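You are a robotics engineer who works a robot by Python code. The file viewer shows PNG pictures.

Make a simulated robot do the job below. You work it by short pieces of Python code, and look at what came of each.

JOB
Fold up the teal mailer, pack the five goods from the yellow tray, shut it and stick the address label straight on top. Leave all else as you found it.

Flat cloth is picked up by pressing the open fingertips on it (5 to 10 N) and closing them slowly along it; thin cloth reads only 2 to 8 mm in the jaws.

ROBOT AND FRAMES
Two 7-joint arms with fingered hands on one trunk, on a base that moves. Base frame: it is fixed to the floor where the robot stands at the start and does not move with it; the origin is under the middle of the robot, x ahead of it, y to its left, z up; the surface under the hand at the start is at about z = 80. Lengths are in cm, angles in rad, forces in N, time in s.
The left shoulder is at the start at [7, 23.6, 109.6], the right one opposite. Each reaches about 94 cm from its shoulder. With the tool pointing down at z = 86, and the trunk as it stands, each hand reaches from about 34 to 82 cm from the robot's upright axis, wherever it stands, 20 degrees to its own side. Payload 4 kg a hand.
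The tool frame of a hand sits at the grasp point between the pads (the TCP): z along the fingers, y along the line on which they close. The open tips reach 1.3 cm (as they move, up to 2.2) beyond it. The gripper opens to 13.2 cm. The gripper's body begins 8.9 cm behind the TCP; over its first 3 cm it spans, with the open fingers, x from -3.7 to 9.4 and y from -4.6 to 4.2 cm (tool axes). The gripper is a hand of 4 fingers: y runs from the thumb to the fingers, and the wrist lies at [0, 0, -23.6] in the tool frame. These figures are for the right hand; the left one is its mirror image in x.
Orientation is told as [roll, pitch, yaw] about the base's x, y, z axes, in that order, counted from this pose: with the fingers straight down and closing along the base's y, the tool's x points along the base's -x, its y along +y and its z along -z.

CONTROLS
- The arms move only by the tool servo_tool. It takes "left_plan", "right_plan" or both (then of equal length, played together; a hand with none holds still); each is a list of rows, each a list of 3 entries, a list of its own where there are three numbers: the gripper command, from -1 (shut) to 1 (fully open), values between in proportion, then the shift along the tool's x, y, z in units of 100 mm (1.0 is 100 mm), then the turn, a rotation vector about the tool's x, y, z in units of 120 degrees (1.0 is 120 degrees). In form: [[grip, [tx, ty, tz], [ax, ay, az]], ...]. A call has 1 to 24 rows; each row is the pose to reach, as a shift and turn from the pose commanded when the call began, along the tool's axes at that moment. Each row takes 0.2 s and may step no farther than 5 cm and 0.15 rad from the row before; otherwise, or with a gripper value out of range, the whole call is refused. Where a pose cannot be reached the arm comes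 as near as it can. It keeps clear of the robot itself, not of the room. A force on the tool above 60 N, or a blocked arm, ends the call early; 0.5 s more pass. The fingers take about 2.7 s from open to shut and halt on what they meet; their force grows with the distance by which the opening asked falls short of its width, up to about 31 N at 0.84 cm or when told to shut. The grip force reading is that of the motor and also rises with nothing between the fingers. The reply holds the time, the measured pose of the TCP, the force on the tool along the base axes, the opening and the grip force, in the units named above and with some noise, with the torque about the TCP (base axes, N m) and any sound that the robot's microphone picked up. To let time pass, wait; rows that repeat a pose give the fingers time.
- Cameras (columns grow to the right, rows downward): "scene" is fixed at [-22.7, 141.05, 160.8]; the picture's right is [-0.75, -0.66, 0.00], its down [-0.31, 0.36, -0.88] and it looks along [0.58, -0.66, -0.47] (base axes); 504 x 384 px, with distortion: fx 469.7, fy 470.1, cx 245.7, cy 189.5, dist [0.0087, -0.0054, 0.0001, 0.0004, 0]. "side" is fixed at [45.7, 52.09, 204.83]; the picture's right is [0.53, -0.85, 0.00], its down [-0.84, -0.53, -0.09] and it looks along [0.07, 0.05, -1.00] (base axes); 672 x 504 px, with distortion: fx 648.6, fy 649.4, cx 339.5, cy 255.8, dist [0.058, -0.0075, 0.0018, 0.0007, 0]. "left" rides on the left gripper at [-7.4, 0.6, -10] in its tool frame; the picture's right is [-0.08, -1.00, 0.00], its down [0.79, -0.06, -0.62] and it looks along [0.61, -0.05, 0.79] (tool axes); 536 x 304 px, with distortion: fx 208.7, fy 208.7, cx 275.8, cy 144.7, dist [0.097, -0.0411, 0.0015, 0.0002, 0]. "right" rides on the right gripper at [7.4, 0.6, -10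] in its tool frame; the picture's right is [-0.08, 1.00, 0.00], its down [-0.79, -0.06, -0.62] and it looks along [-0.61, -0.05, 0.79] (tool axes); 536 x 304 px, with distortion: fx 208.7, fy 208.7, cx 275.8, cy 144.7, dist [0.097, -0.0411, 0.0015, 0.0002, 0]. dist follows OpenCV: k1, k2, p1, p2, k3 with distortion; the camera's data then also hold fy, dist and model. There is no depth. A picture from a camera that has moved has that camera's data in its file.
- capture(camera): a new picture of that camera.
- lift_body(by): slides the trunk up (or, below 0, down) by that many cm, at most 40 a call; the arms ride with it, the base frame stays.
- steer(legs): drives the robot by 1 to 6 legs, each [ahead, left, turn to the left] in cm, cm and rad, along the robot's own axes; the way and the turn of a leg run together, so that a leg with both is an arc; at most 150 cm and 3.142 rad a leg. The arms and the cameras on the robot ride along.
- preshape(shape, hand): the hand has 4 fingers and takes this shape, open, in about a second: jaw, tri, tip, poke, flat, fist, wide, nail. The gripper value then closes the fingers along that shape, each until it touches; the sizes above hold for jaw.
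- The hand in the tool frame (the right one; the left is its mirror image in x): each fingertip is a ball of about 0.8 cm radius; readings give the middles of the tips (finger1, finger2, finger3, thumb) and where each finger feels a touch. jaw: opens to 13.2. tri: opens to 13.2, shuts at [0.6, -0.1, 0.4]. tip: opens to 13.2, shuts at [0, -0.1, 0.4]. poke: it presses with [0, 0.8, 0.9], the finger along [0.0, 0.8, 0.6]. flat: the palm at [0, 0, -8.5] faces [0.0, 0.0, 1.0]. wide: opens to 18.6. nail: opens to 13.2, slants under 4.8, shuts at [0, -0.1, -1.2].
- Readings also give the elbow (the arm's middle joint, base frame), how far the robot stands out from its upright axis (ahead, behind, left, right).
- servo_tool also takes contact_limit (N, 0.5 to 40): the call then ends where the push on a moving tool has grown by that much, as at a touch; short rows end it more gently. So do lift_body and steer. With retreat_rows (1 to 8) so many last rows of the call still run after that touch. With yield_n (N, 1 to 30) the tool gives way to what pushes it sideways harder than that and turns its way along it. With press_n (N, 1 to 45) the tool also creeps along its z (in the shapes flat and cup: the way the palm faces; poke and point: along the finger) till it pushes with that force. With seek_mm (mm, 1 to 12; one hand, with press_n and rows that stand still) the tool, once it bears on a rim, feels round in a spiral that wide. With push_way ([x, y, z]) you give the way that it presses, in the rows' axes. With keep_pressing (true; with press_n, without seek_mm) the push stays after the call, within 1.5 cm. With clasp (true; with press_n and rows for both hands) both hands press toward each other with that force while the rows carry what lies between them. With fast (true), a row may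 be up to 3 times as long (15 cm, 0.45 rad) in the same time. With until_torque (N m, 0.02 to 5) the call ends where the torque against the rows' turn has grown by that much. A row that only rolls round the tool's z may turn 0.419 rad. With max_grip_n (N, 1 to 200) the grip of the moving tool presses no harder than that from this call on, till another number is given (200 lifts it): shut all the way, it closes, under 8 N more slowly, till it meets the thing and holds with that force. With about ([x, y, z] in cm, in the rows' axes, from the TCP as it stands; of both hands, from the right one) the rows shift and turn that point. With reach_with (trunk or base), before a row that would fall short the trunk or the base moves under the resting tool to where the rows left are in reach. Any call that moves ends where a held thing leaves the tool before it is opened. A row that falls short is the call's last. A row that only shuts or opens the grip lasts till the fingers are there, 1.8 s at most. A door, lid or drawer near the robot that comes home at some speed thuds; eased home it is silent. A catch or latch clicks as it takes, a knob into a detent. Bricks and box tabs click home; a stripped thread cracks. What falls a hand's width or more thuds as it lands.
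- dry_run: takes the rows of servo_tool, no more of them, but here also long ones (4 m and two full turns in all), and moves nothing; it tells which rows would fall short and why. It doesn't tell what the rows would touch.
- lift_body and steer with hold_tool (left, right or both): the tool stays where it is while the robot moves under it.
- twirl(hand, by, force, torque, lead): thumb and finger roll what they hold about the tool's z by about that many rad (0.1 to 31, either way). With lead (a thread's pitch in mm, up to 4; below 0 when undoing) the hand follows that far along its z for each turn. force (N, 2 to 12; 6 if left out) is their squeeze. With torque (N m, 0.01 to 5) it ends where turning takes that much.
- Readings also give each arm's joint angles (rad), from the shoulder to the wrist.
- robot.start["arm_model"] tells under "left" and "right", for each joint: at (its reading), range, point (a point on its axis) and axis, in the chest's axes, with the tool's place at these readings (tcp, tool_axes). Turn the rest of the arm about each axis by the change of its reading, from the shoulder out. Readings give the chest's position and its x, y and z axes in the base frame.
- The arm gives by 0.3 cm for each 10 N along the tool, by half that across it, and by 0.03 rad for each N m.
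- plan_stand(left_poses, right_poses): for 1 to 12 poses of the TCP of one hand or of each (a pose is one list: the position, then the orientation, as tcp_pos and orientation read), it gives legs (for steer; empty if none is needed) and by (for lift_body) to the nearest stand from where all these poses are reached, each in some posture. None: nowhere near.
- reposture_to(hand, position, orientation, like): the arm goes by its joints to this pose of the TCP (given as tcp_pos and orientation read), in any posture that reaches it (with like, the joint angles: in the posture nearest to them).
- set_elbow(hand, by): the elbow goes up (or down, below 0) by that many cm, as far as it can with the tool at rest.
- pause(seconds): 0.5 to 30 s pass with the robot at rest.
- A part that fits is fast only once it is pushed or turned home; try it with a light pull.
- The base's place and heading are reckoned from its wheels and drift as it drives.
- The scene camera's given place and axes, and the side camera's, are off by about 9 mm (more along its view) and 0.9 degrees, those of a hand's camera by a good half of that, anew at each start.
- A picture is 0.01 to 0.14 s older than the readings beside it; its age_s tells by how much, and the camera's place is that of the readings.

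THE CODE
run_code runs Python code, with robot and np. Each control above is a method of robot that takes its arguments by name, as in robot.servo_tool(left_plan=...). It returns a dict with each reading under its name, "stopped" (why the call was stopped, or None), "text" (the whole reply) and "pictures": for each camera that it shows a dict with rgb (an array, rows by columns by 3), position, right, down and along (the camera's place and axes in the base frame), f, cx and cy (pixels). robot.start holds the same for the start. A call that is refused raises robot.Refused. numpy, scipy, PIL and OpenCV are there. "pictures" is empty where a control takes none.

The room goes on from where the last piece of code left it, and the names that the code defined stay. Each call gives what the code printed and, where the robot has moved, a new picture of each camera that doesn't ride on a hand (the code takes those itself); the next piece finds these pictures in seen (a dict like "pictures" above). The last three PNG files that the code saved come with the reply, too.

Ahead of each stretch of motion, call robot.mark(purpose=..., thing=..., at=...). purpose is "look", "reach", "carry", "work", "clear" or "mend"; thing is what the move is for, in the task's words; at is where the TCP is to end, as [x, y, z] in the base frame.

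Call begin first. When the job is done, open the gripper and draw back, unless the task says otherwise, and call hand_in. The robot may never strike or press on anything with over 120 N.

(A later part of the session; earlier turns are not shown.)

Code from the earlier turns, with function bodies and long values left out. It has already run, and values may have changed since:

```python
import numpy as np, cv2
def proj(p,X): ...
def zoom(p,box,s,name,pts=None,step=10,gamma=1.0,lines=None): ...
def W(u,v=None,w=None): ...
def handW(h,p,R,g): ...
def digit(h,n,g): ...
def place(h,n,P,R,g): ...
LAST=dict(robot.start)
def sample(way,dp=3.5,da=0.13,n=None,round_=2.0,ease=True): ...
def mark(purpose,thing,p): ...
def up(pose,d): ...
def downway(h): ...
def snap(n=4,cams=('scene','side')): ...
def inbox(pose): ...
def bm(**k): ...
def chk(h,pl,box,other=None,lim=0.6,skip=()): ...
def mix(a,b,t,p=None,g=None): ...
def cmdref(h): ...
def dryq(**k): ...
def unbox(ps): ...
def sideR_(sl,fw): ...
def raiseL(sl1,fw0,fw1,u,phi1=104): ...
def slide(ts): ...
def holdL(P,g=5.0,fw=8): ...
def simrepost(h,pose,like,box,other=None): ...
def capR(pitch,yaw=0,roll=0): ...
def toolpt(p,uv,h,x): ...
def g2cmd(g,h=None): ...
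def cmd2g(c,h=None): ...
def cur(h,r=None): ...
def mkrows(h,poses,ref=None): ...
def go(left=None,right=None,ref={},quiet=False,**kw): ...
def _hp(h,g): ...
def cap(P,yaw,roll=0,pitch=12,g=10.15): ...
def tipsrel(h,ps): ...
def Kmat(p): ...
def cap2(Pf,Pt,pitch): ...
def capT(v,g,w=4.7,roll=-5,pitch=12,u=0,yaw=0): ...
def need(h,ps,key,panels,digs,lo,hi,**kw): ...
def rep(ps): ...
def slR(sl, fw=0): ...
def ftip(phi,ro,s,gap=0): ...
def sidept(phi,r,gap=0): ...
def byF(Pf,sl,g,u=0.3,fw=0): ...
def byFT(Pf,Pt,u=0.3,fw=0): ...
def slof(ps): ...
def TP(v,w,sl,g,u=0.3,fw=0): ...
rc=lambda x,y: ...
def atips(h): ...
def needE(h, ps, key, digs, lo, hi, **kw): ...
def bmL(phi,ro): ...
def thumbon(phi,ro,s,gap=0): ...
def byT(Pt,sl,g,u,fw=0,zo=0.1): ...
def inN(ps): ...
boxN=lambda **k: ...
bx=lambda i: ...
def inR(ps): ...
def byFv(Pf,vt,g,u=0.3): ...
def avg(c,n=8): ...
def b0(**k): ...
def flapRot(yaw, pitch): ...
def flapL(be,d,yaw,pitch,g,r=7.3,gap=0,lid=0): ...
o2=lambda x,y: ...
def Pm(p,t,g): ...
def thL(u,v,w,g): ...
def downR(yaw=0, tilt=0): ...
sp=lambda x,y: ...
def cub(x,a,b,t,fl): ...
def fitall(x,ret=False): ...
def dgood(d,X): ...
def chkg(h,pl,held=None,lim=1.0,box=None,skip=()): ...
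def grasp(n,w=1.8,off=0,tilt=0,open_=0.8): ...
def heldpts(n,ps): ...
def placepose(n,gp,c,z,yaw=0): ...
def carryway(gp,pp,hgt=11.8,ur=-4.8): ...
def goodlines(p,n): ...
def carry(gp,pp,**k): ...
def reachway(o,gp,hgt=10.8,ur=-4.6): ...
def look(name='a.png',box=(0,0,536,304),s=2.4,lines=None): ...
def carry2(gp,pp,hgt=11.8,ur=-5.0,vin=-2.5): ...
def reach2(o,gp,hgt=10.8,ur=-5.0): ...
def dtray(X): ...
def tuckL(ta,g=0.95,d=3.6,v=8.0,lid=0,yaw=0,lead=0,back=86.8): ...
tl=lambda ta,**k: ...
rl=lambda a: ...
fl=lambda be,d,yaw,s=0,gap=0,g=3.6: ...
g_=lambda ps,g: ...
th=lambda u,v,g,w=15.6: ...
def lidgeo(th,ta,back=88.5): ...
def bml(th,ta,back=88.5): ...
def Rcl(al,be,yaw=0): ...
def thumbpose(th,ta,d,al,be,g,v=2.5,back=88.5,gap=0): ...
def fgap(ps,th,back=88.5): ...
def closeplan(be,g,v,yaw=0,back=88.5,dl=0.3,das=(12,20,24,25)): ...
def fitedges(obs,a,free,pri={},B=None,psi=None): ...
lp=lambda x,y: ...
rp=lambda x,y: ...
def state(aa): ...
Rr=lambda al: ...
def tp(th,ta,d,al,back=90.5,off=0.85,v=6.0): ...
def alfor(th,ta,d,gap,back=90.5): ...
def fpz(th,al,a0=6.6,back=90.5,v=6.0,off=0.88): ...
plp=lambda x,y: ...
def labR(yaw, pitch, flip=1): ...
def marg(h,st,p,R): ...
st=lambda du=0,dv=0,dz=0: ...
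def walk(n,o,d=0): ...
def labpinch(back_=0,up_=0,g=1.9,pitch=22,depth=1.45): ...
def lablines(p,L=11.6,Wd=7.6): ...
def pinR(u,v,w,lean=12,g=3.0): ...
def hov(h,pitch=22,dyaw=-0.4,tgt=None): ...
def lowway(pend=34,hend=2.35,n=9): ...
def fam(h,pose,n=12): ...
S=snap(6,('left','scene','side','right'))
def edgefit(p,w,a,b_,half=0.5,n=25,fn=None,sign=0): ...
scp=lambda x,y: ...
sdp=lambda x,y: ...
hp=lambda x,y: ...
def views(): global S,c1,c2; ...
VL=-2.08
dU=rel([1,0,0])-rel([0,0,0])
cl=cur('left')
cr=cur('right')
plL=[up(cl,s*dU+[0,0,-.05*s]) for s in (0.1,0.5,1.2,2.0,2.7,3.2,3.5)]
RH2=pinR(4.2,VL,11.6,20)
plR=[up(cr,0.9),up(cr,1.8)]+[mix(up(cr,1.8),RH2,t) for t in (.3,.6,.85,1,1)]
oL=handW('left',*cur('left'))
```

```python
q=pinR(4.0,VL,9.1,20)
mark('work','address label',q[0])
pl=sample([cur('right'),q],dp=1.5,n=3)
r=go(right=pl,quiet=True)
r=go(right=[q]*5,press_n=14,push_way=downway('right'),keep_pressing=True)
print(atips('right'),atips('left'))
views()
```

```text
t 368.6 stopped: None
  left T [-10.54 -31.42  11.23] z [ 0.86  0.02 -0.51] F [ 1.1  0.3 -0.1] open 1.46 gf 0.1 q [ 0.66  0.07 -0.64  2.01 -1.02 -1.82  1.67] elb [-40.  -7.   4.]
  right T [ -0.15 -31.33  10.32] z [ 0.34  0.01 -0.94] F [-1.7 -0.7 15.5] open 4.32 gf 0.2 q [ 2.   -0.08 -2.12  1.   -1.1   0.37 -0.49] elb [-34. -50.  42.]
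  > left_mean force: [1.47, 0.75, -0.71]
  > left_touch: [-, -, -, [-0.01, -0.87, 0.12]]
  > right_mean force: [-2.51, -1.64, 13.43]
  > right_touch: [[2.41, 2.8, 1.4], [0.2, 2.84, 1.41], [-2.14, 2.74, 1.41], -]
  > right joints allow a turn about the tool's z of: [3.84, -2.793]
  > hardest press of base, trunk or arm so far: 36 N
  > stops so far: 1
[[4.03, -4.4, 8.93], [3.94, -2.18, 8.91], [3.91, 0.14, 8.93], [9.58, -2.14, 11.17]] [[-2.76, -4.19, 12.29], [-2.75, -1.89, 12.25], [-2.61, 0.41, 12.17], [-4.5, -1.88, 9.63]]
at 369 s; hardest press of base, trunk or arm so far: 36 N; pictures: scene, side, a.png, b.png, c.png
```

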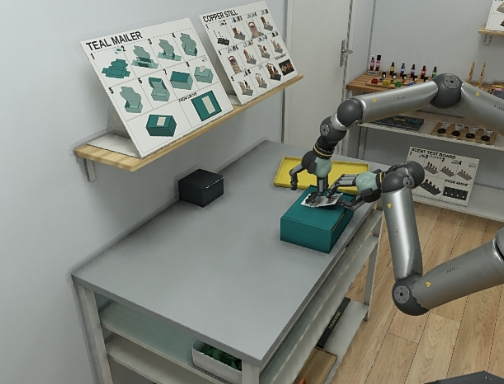

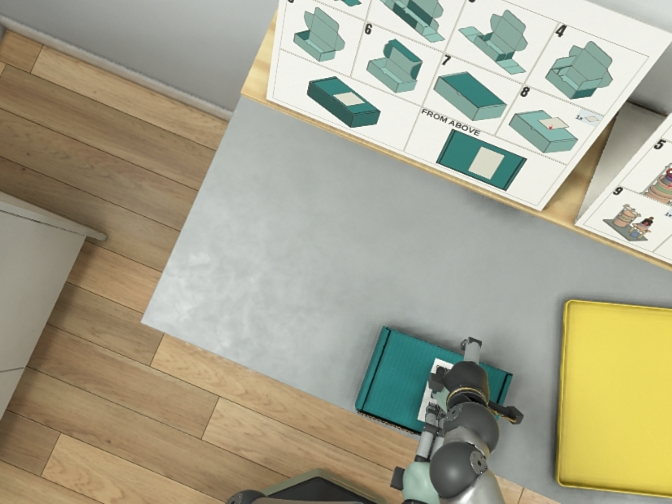

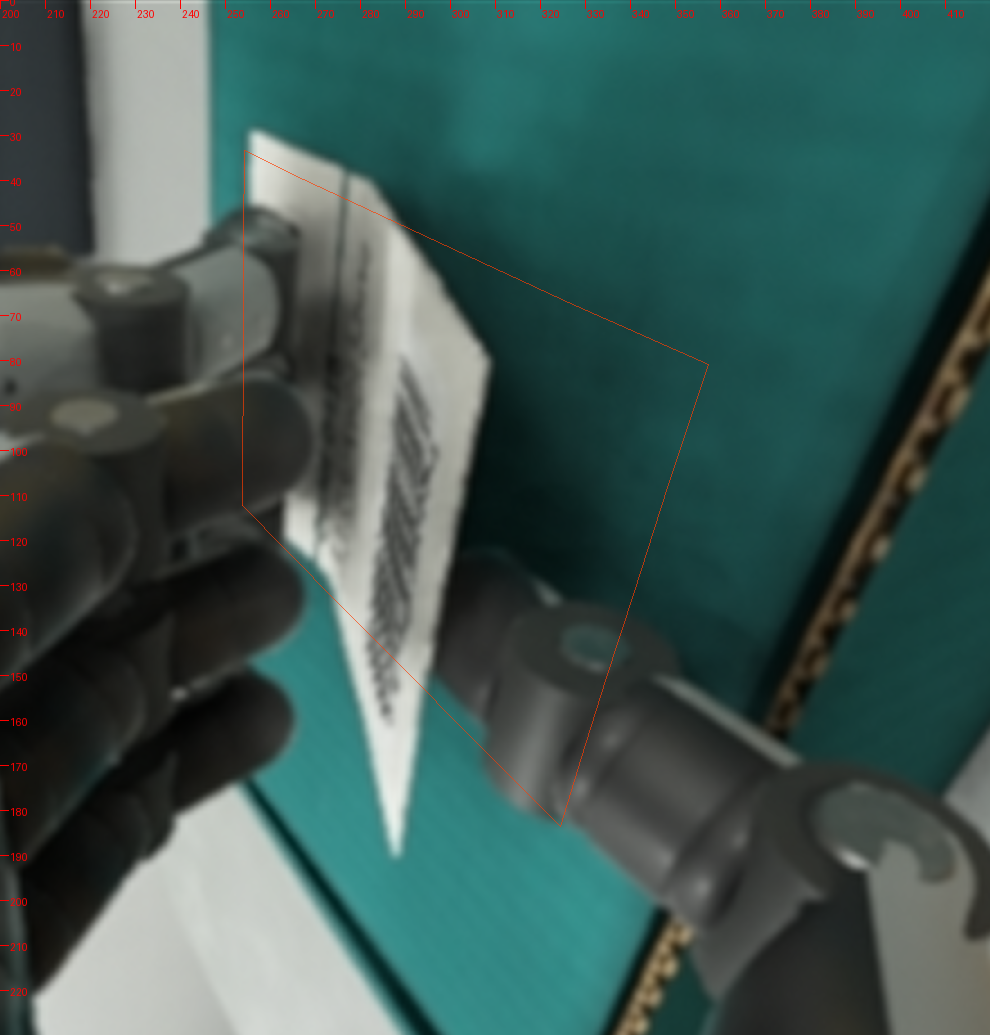

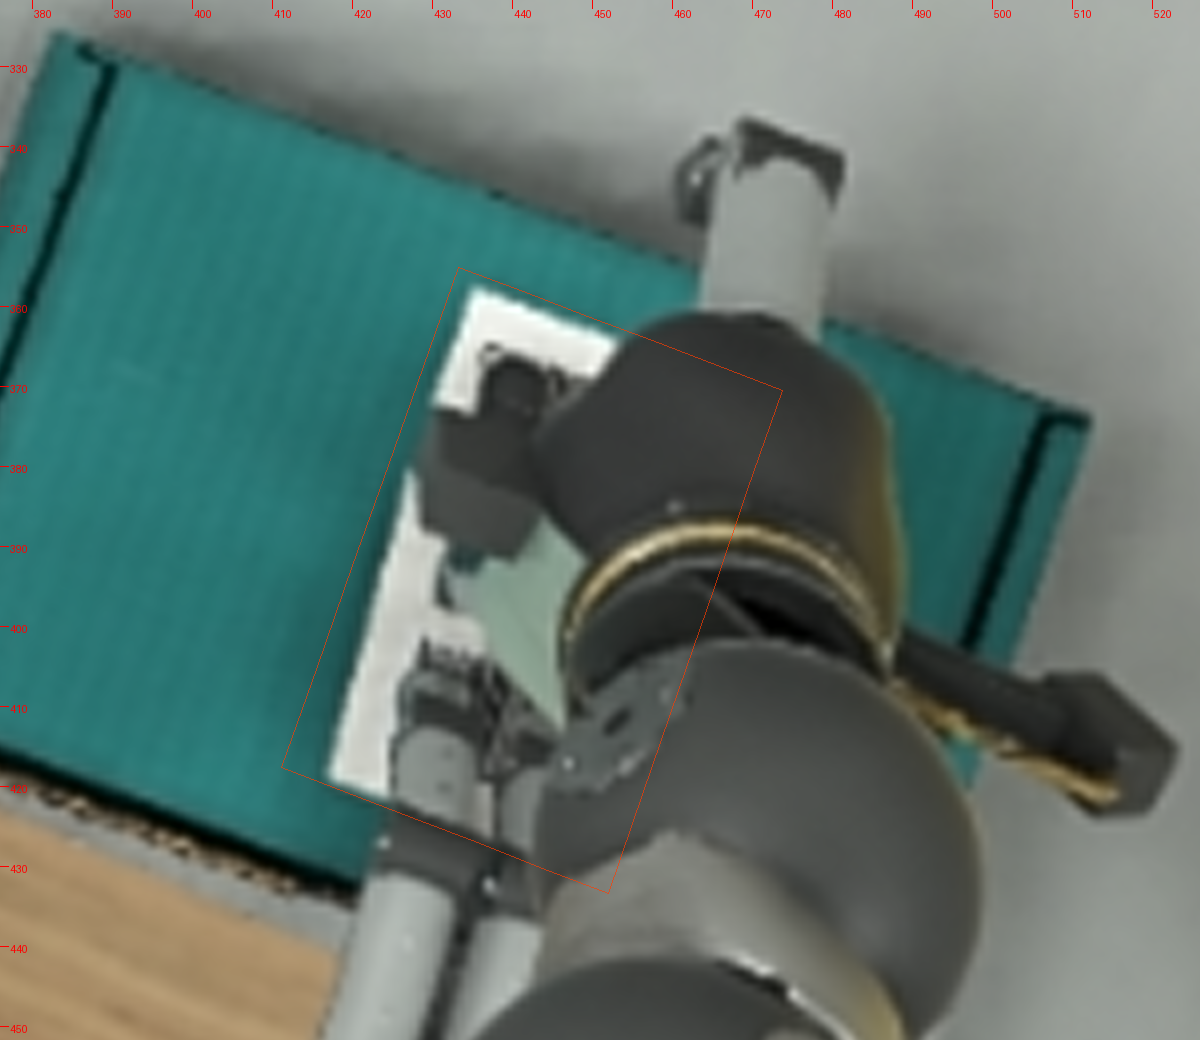

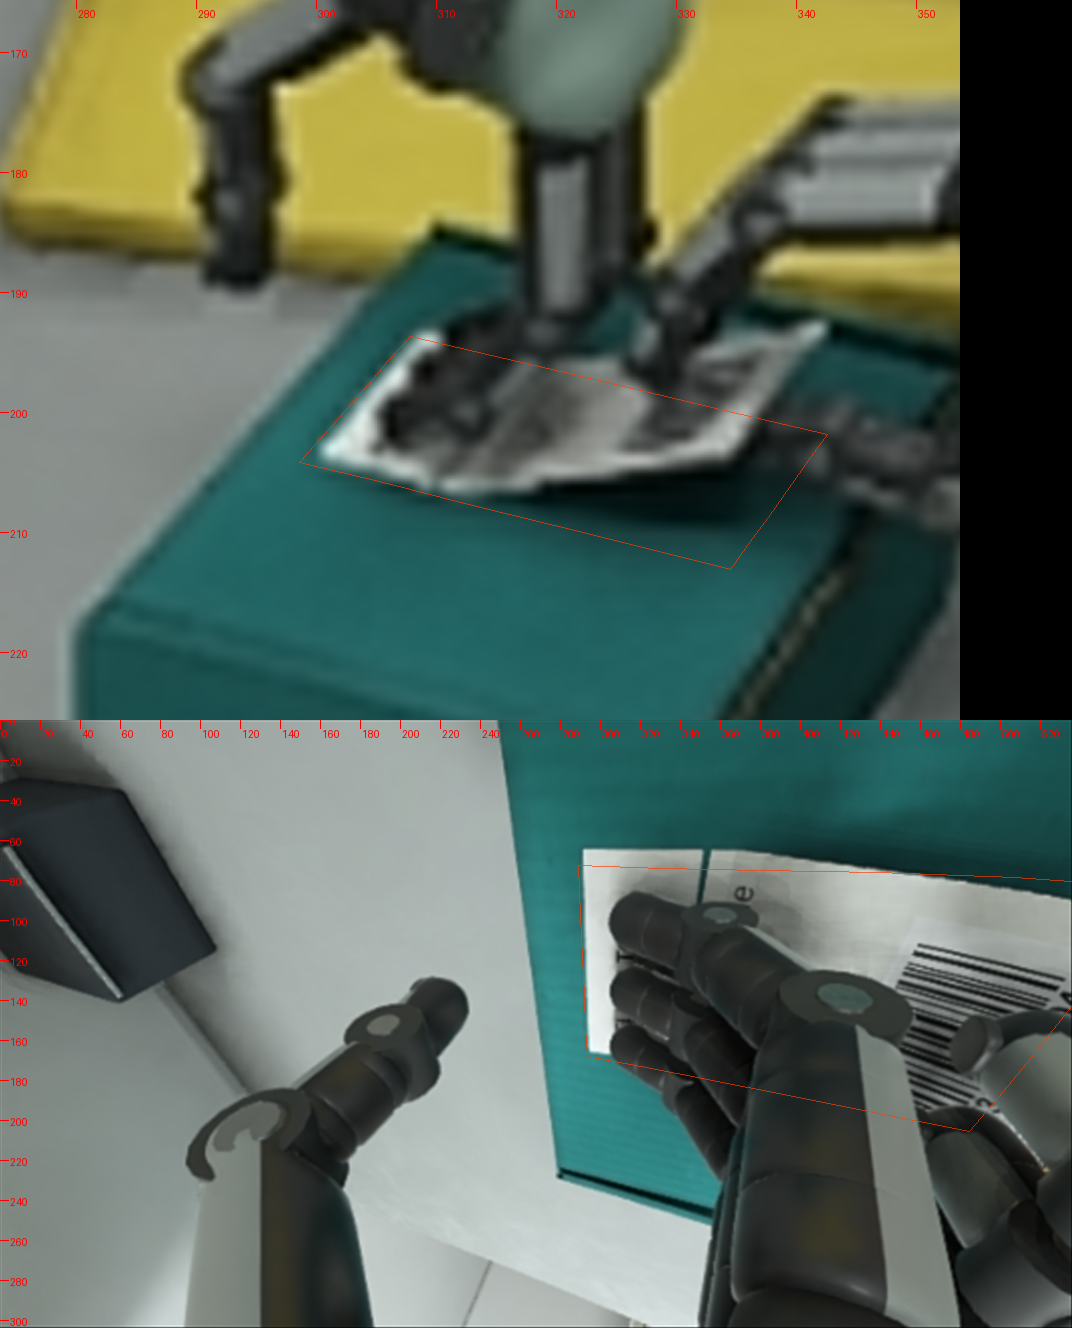

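```python
p,R,g=cur('left'); q=(p-1.5*dU+np.array([0,0,0.0]),R,1.5)
mark('clear','address label',q[0])
pl=[(p+(q[0]-p)*s,R,1.5) for s in (0.2,0.45,0.7,1.0)]
r=go(left=pl,contact_limit=5)
print(atips('right'),atips('left'))
views()
```

```text
t 369.8 stopped: stopped in row 4 (left hand): the force on the tool changed by as much as was asked; the commanded pose now lies on the row's line, as far along as the tool got
  left T [-10.97 -31.41  11.14] z [ 0.86  0.01 -0.51] F [-0.6 -0.3 -0.8] open 1.38 gf 0.1 q [ 0.65  0.06 -0.63  2.02 -1.04 -1.84  1.68] elb [-40.  -7.   3.]
  right T [  0.03 -31.26  10.4 ] z [ 0.34  0.01 -0.94] F [-1.6 -1.1 16. ] open 4.47 gf 0.1 q [ 2.   -0.08 -2.12  1.   -1.1   0.37 -0.49] elb [-34. -49.  43.]
  > left_touch: [-, -, -, [-0.05, -0.75, 0.27]]
  > right_touch: [[2.38, 3.06, 1.46], [0.09, 3.1, 1.42], [-2.15, 3.07, 1.48], -]
  > left joints allow a turn about the tool's z of: [4.712, -2.269]
  > hardest press of base, trunk or arm so far: 36 N
  > stops so far: 1
  > stopped in row 4 (left hand): the force on the tool changed by as much as was asked; the commanded pose now lies on the row's line, as far along as the tool got
[[3.98, -4.35, 8.73], [4.01, -2.07, 8.8], [3.92, 0.25, 8.87], [9.76, -2.08, 11.26]] [[-3.19, -4.16, 12.2], [-3.17, -1.86, 12.16], [-3.03, 0.44, 12.08], [-4.96, -1.91, 9.66]]
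at 370 s; hardest press of base, trunk or arm so far: 36 N; pictures: scene, side, a.png, b.png, c.png
```

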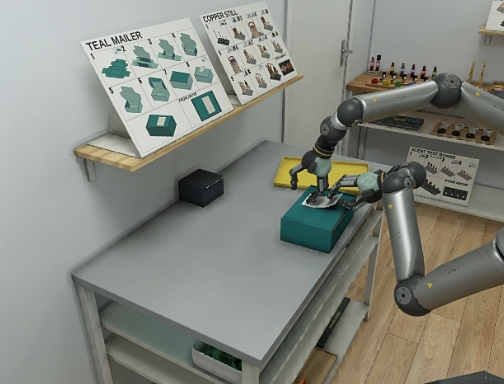

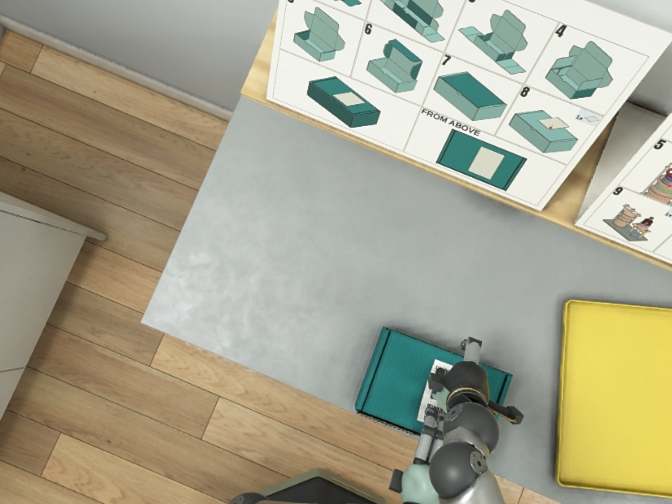

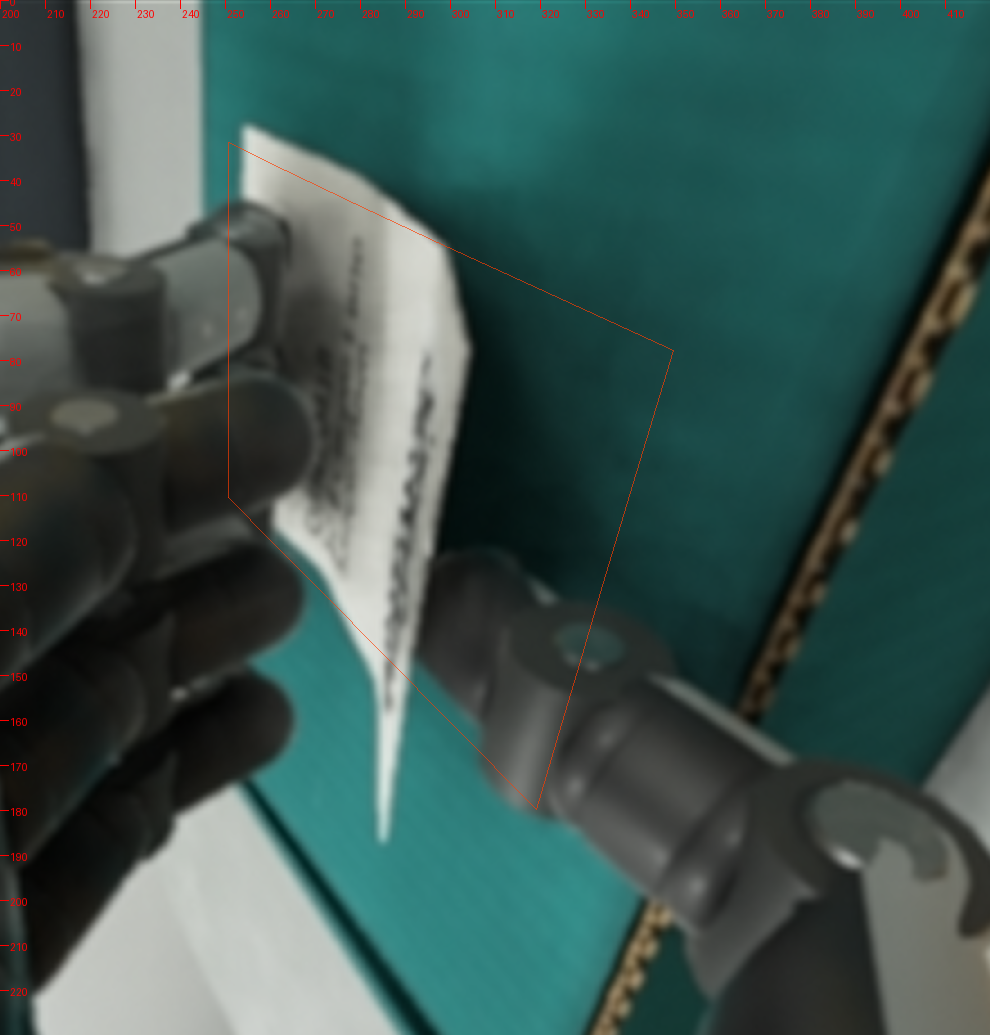

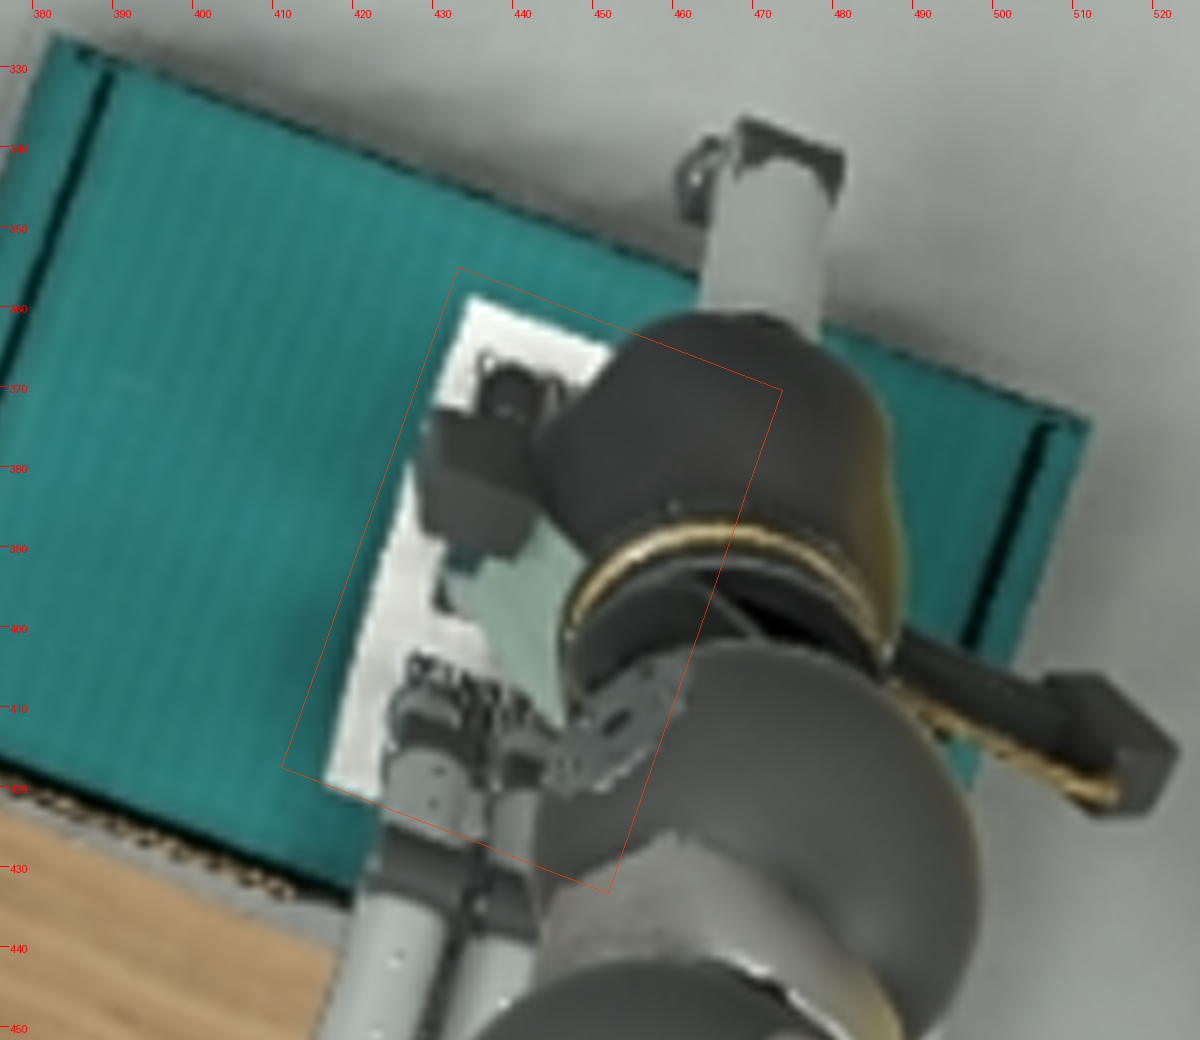

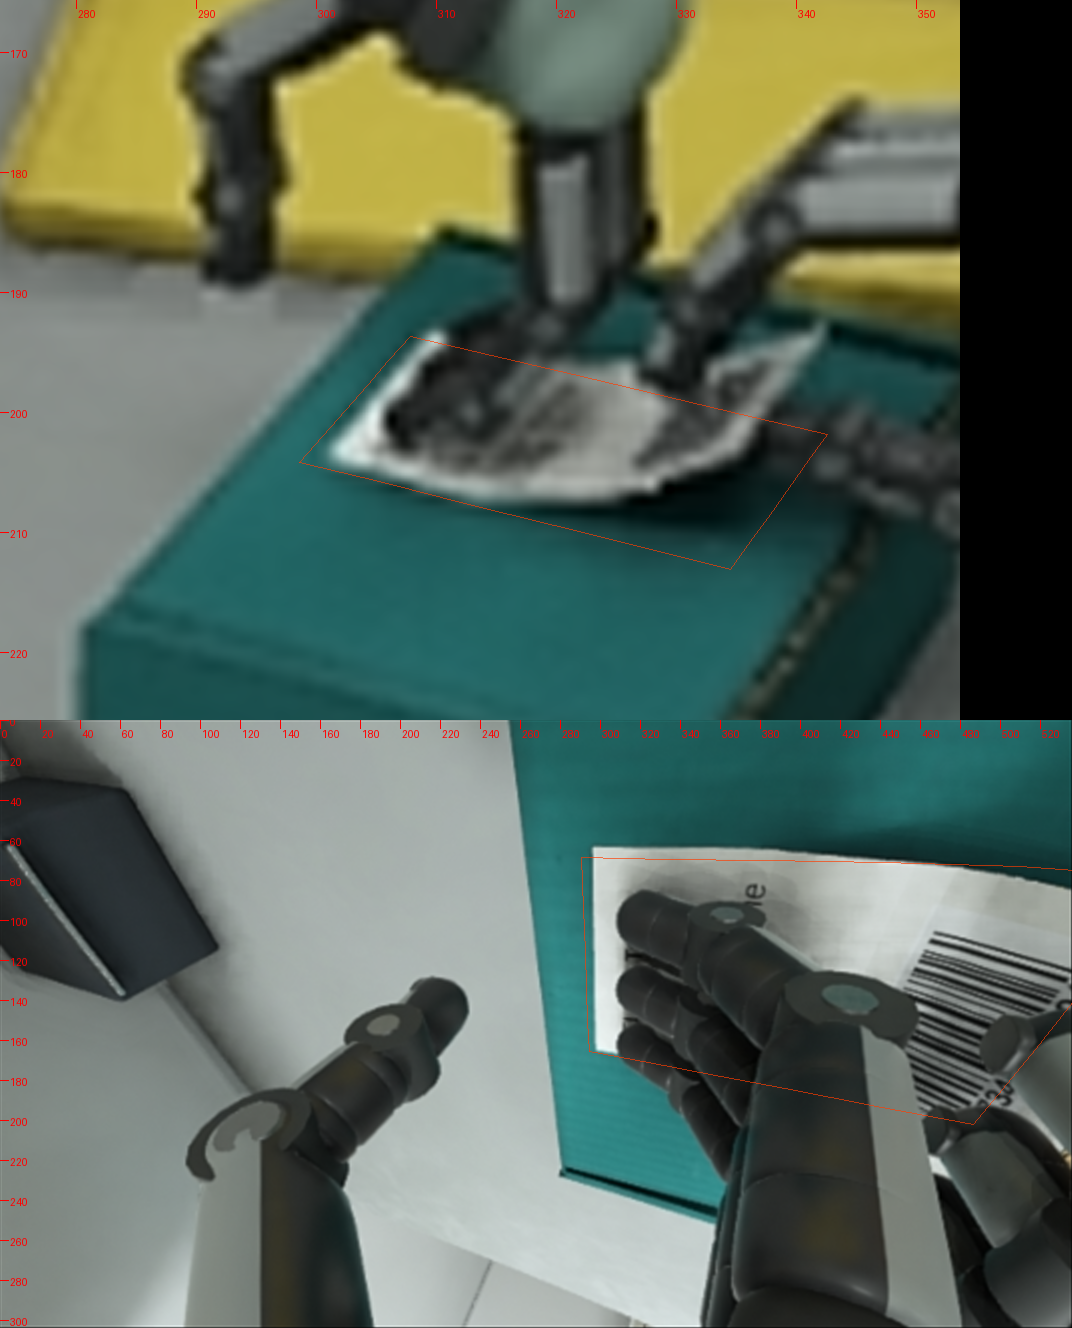

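```python
print('far edge',edgefit(S['right'],8.0,(5.7,-5),(5.7,1),half=0.6),'lid back',edgefit(S['right'],8.0,(7.7,-8),(7.7,6),half=0.8))
print('side far',edgefit(S['side'],8.0,(5.6,-1.5),(5.6,1.2),half=0.6),'lid back',edgefit(S['side'],8.0,(7.7,0),(7.7,10),half=0.8))
chk('left',[cur('left')],bm(),lim=1.5)
hw=handW('left',*cur('left'))
for k,(X,r_) in hw.items():
    if k.startswith('th'): print(k,[ (unbox((x,np.eye(3),0))[0].round(1).tolist(),round(float(rr),2)) for x,rr in zip(X[::max(1,len(X)//8)],r_[::max(1,len(X)//8)])])
print(LAST['text'] if 'text' in LAST else LAST.keys())
```

```text
far edge (array([ 5.72, -2.  ]), -0.52, 0.006) lid back (array([ 7.78, -1.  ]), -0.34, 0.009)
side far (array([ 5.51, -0.15]), 0.67, 0.016) lid back (array([7.77, 5.  ]), -0.63, 0.109)
left 1 rows; near: [(0.2, 0, 'th', 'lid'), (0.2, 0, 'th', 'tuck'), (0.3, 0, 'th', 'front'), (0.8, 0, 'thT', 'lid')]
th [([-13.7, -1.7, 13.5], 1.1), ([-12.6, -1.7, 12.1], 1.08), ([-11.5, -1.8, 10.7], 1.07), ([-10.3, -1.8, 9.3], 1.05), ([-9.2, -1.8, 9.2], 1.01), ([-8.1, -1.8, 9.1], 0.96), ([-6.9, -1.8, 9.0], 0.92), ([-6.2, -1.8, 9.2], 0.88), ([-5.5, -1.9, 9.3], 0.84)]
thT [([-4.9, -1.9, 9.5], 0.8)]
clock: 369.8
left_tcp_pos: [39.24, 27.33, 91.14]
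left_orientation: [1.031, -0.002, -1.377]
left_force: [-0.5, -0.4, -0.8]
left_torque: [-0.01, 0.01, 0.03]
left_grip_width: 1.38
left_gripper_force: 0.1
left_shape: jaw
left_fingertips: [[-2.28, 1.51, 0.47], [0.02, 1.47, 0.47], [2.32, 1.46, 0.6], [-0.05, -1.59, 0.22]]
left_touch: [-, -, -, [-0.05, -0.75, 0.27]]
left_joint angles: [0.646, 0.058, -0.63, 2.023, -1.042, -1.836, 1.679]
left_elbow: [6.0, 45.93, 83.48]
right_tcp_pos: [50.04, 29.39, 90.4]
right_orientation: [-0.348, -0.004, 1.777]
right_force: [-1.4, -1.4, 16.0]
right_still pressing with: 14
right_torque: [-0.16, 0.31, 0.0]
right_grip_width: 4.47
right_gripper_force: 0.1
right_shape: wide
right_fingertips: [[2.28, 3.08, 0.65], [0.0, 3.04, 0.6], [-2.32, 3.11, 0.51], [-0.02, -3.2, 0.25]]
right_touch: [[2.38, 3.06, 1.46], [0.09, 3.1, 1.42], [-2.15, 3.07, 1.48], -]
right_joint angles: [2.002, -0.084, -2.121, 1.002, -1.1, 0.372, -0.487]
right_elbow: [19.96, 5.54, 122.6]
left joints allow a turn about the tool's z of: [4.712, -2.269]
trunk travel left (down, up): [-57.5, 36.5]
robot x, y, heading: [-20.56, 18.4, 0.129]
stands out: [77.0, 28.8, 31.3, 29.9]
chest position: [-20.64, 18.37, 109.66]
chest axes: [[0.9918, 0.1281, -0.0021], [-0.1281, 0.9918, -0.0001], [0.0021, 0.0004, 1.0]]
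hardest press of base, trunk or arm so far: 36 N
stops so far: 1
stopped in row 4 (left hand): the force on the tool changed by as much as was asked; the commanded pose now lies on the row's line, as far along as the tool got
at 370 s; hardest press of base, trunk or arm so far: 36 N; pictures: none, as the robot has not moved
```

```python
way=[cur('left')]+[inbox(place('left','th',[u,-1.9,w],labR(0,pt),g)) for u,w,pt,g in ((-5.25,10.05,31,1.6),(-6.2,10.4,31,2.1),(-7.6,10.6,31,2.8))]
pl=sample(way,dp=0.6,n=6,round_=0.3)
print([ (unbox(q)[0]+unbox(q)[1]@digit('left','th',q[2])).round(2).tolist() for q in pl])
chk('left',pl,bm(),other=handW('right',*cur('right')),lim=0.7)
print(dryq(left=pl))
mark('clear','address label',pl[-1][0])
r=go(left=pl,contact_limit=10)
print(atips('right'),atips('left'))
views()
```

```text
[[-5.02, -1.88, 9.72], [-5.42, -1.9, 10.11], [-5.99, -1.9, 10.32], [-6.61, -1.9, 10.46], [-7.27, -1.9, 10.55], [-7.6, -1.9, 10.6]]
left 6 rows; near: [(0.5, 0, 'th', 'lid'), (0.5, 0, 'th', 'tuck'), (0.6, 0, 'th', 'front'), (1.7, 0, 'fmT', 'other.fm'), (1.7, 0, 'foT', 'other.fo')]
every row is in reach
t 371.2 stopped: stopped in row 4 (left hand): the force on the tool changed by as much as was asked; the commanded pose now lies on the row's line, as far along as the tool got
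  left T [-11.31 -31.53  12.04] z [ 0.86  0.03 -0.51] F [-0.2  0.8 -0.6] open 3.27 gf 0.1 q [ 0.64  0.03 -0.62  2.03 -1.02 -1.87  1.65] elb [-41.  -9.   4.]
  right T [ -0.23 -31.25  10.47] z [ 0.34  0.02 -0.94] F [-3.6 -1.1 13.5] open 4.53 gf 0.1 q [ 2.   -0.08 -2.12  1.   -1.1   0.38 -0.49] elb [-34. -49.  43.]
  > left_touch: [-, -, -, [-0.04, -1.67, 0.1]]
  > right_touch: [[2.39, 3.06, 1.5], [0.07, 3.05, 1.51], [-2.15, 3.11, 1.52], -]
  > left joints allow a turn about the tool's z of: [4.712, -2.269]
  > hardest press of base, trunk or arm so far: 36 N
  > stops so far: 1
  > stopped in row 4 (left hand): the force on the tool changed by as much as was asked; the commanded pose now lies on the row's line, as far along as the tool got
[[3.67, -4.36, 8.89], [3.65, -2.03, 8.94], [3.65, 0.27, 8.95], [9.5, -2.05, 11.32]] [[-3.07, -4.31, 13.81], [-3.04, -1.99, 13.81], [-3.0, 0.35, 13.76], [-5.75, -2.0, 9.64]]
at 371 s; hardest press of base, trunk or arm so far: 36 N; pictures: scene, side, a.png, b.png, c.png
```

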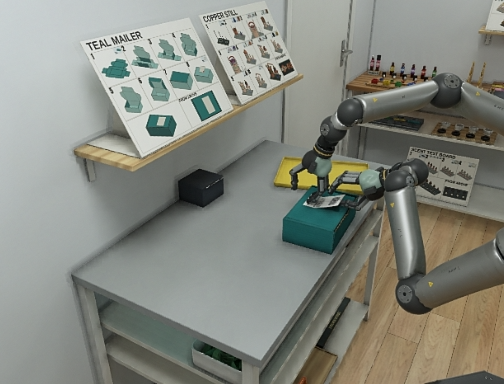

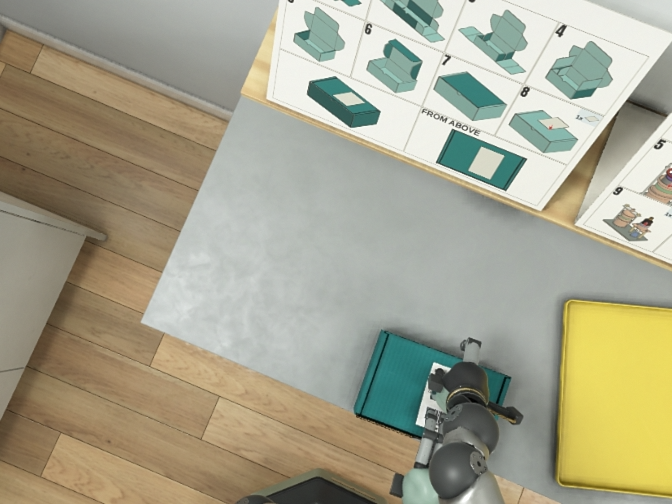

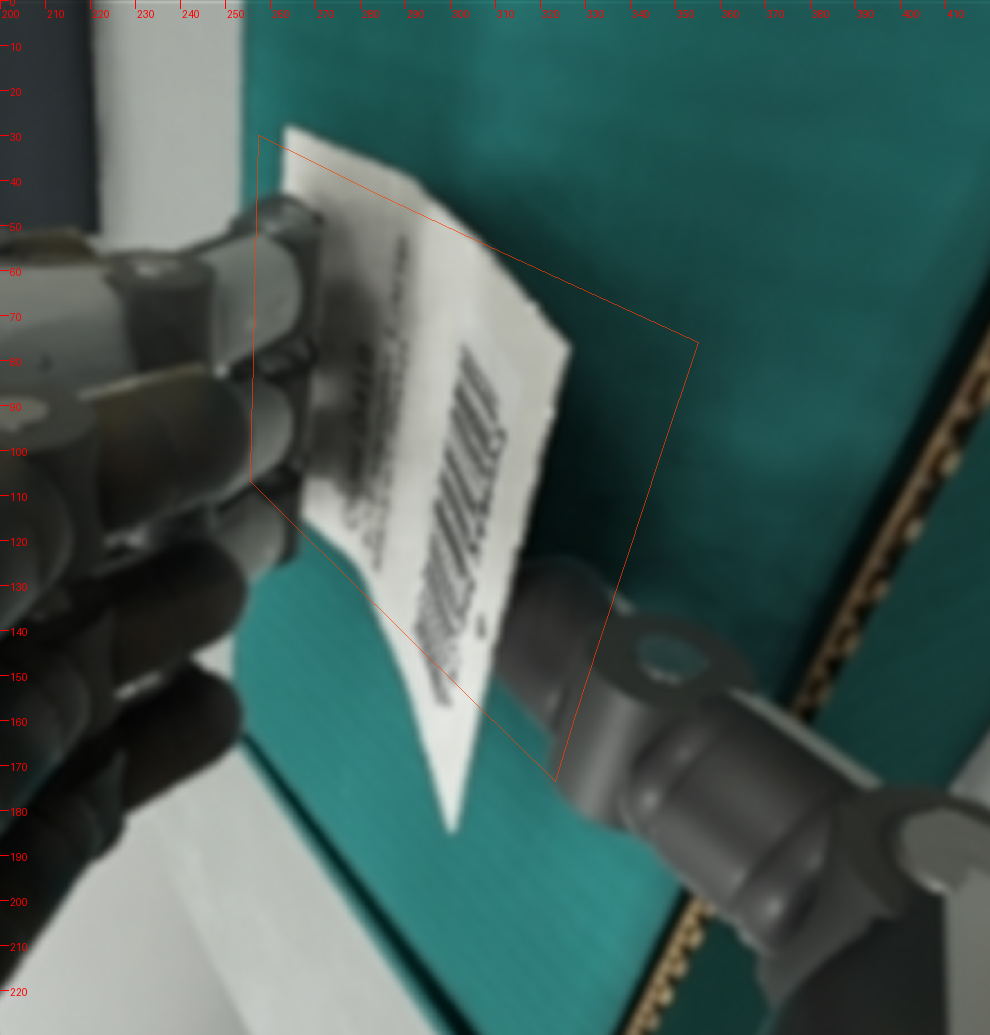

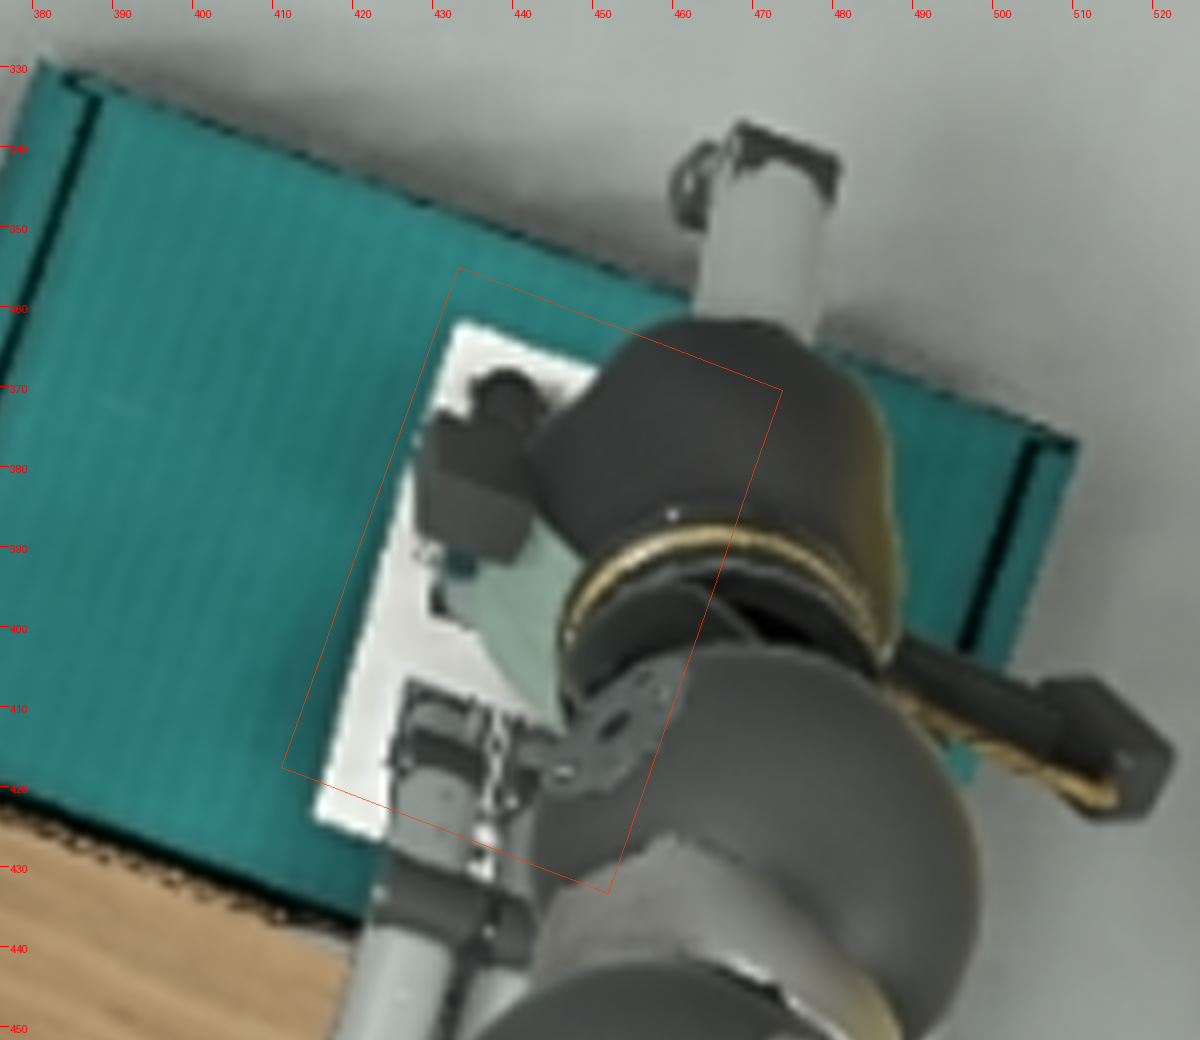

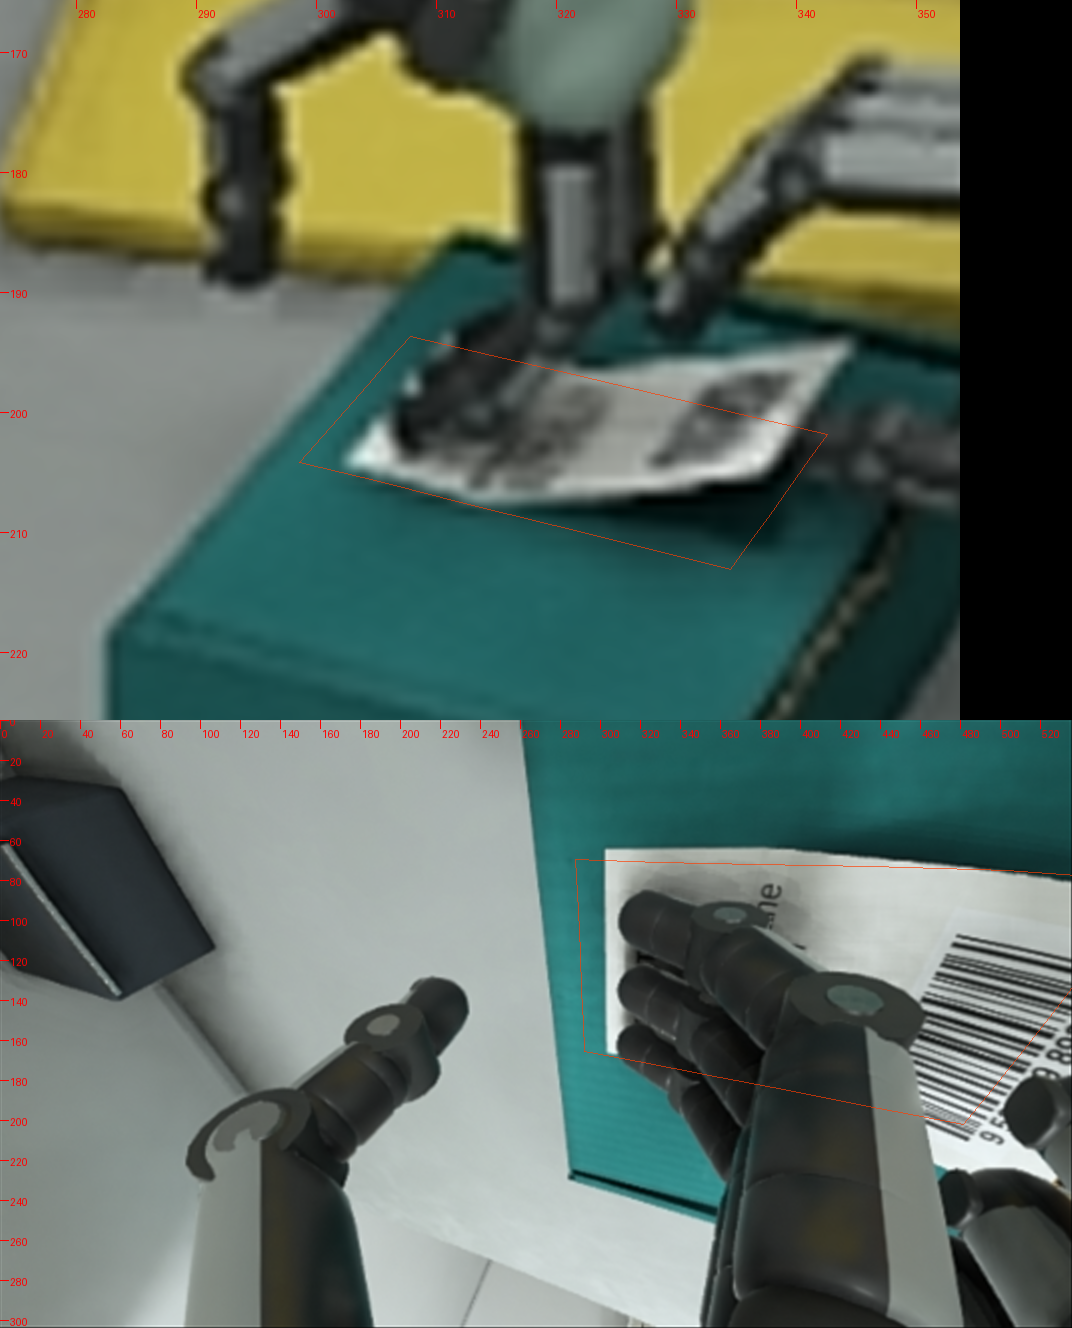

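```python
S=snap(10,('left','scene','side','right'))
zoom(S['left'],(285,105,365,185),12,'a.png',step=10)
zoom(S['right'],(436,80,536,260),7,'b.png',step=10)
c1=proj(S['scene'],W(-12,-31,10))[0]; zoom(S['scene'],(c1[0]-25,c1[1]-20,c1[0]+25,c1[1]+20),22,'c.png',step=5)
print('far edge',edgefit(S['right'],8.0,(4.9,-5),(4.9,1),half=0.6),'lid back',edgefit(S['right'],8.0,(7.0,-8),(7.0,6),half=0.8))
print(LAST['left_fingertips'],LAST['left_touch'],LAST['left_torque'])
```

```text
far edge (array([ 4.92, -2.  ]), 2.69, 0.235) lid back (array([ 7.25, -1.  ]), 0.13, 0.007)
[[-2.34, 2.34, 0.47], [-0.02, 2.36, 0.5], [2.32, 2.34, 0.56], [-0.02, -2.61, 0.32]] [None, None, None, [-0.04, -1.67, 0.1]] [0.0, 0.03, -0.01]
at 371 s; hardest press of base, trunk or arm so far: 36 N; pictures: a.png, b.png, c.png
```

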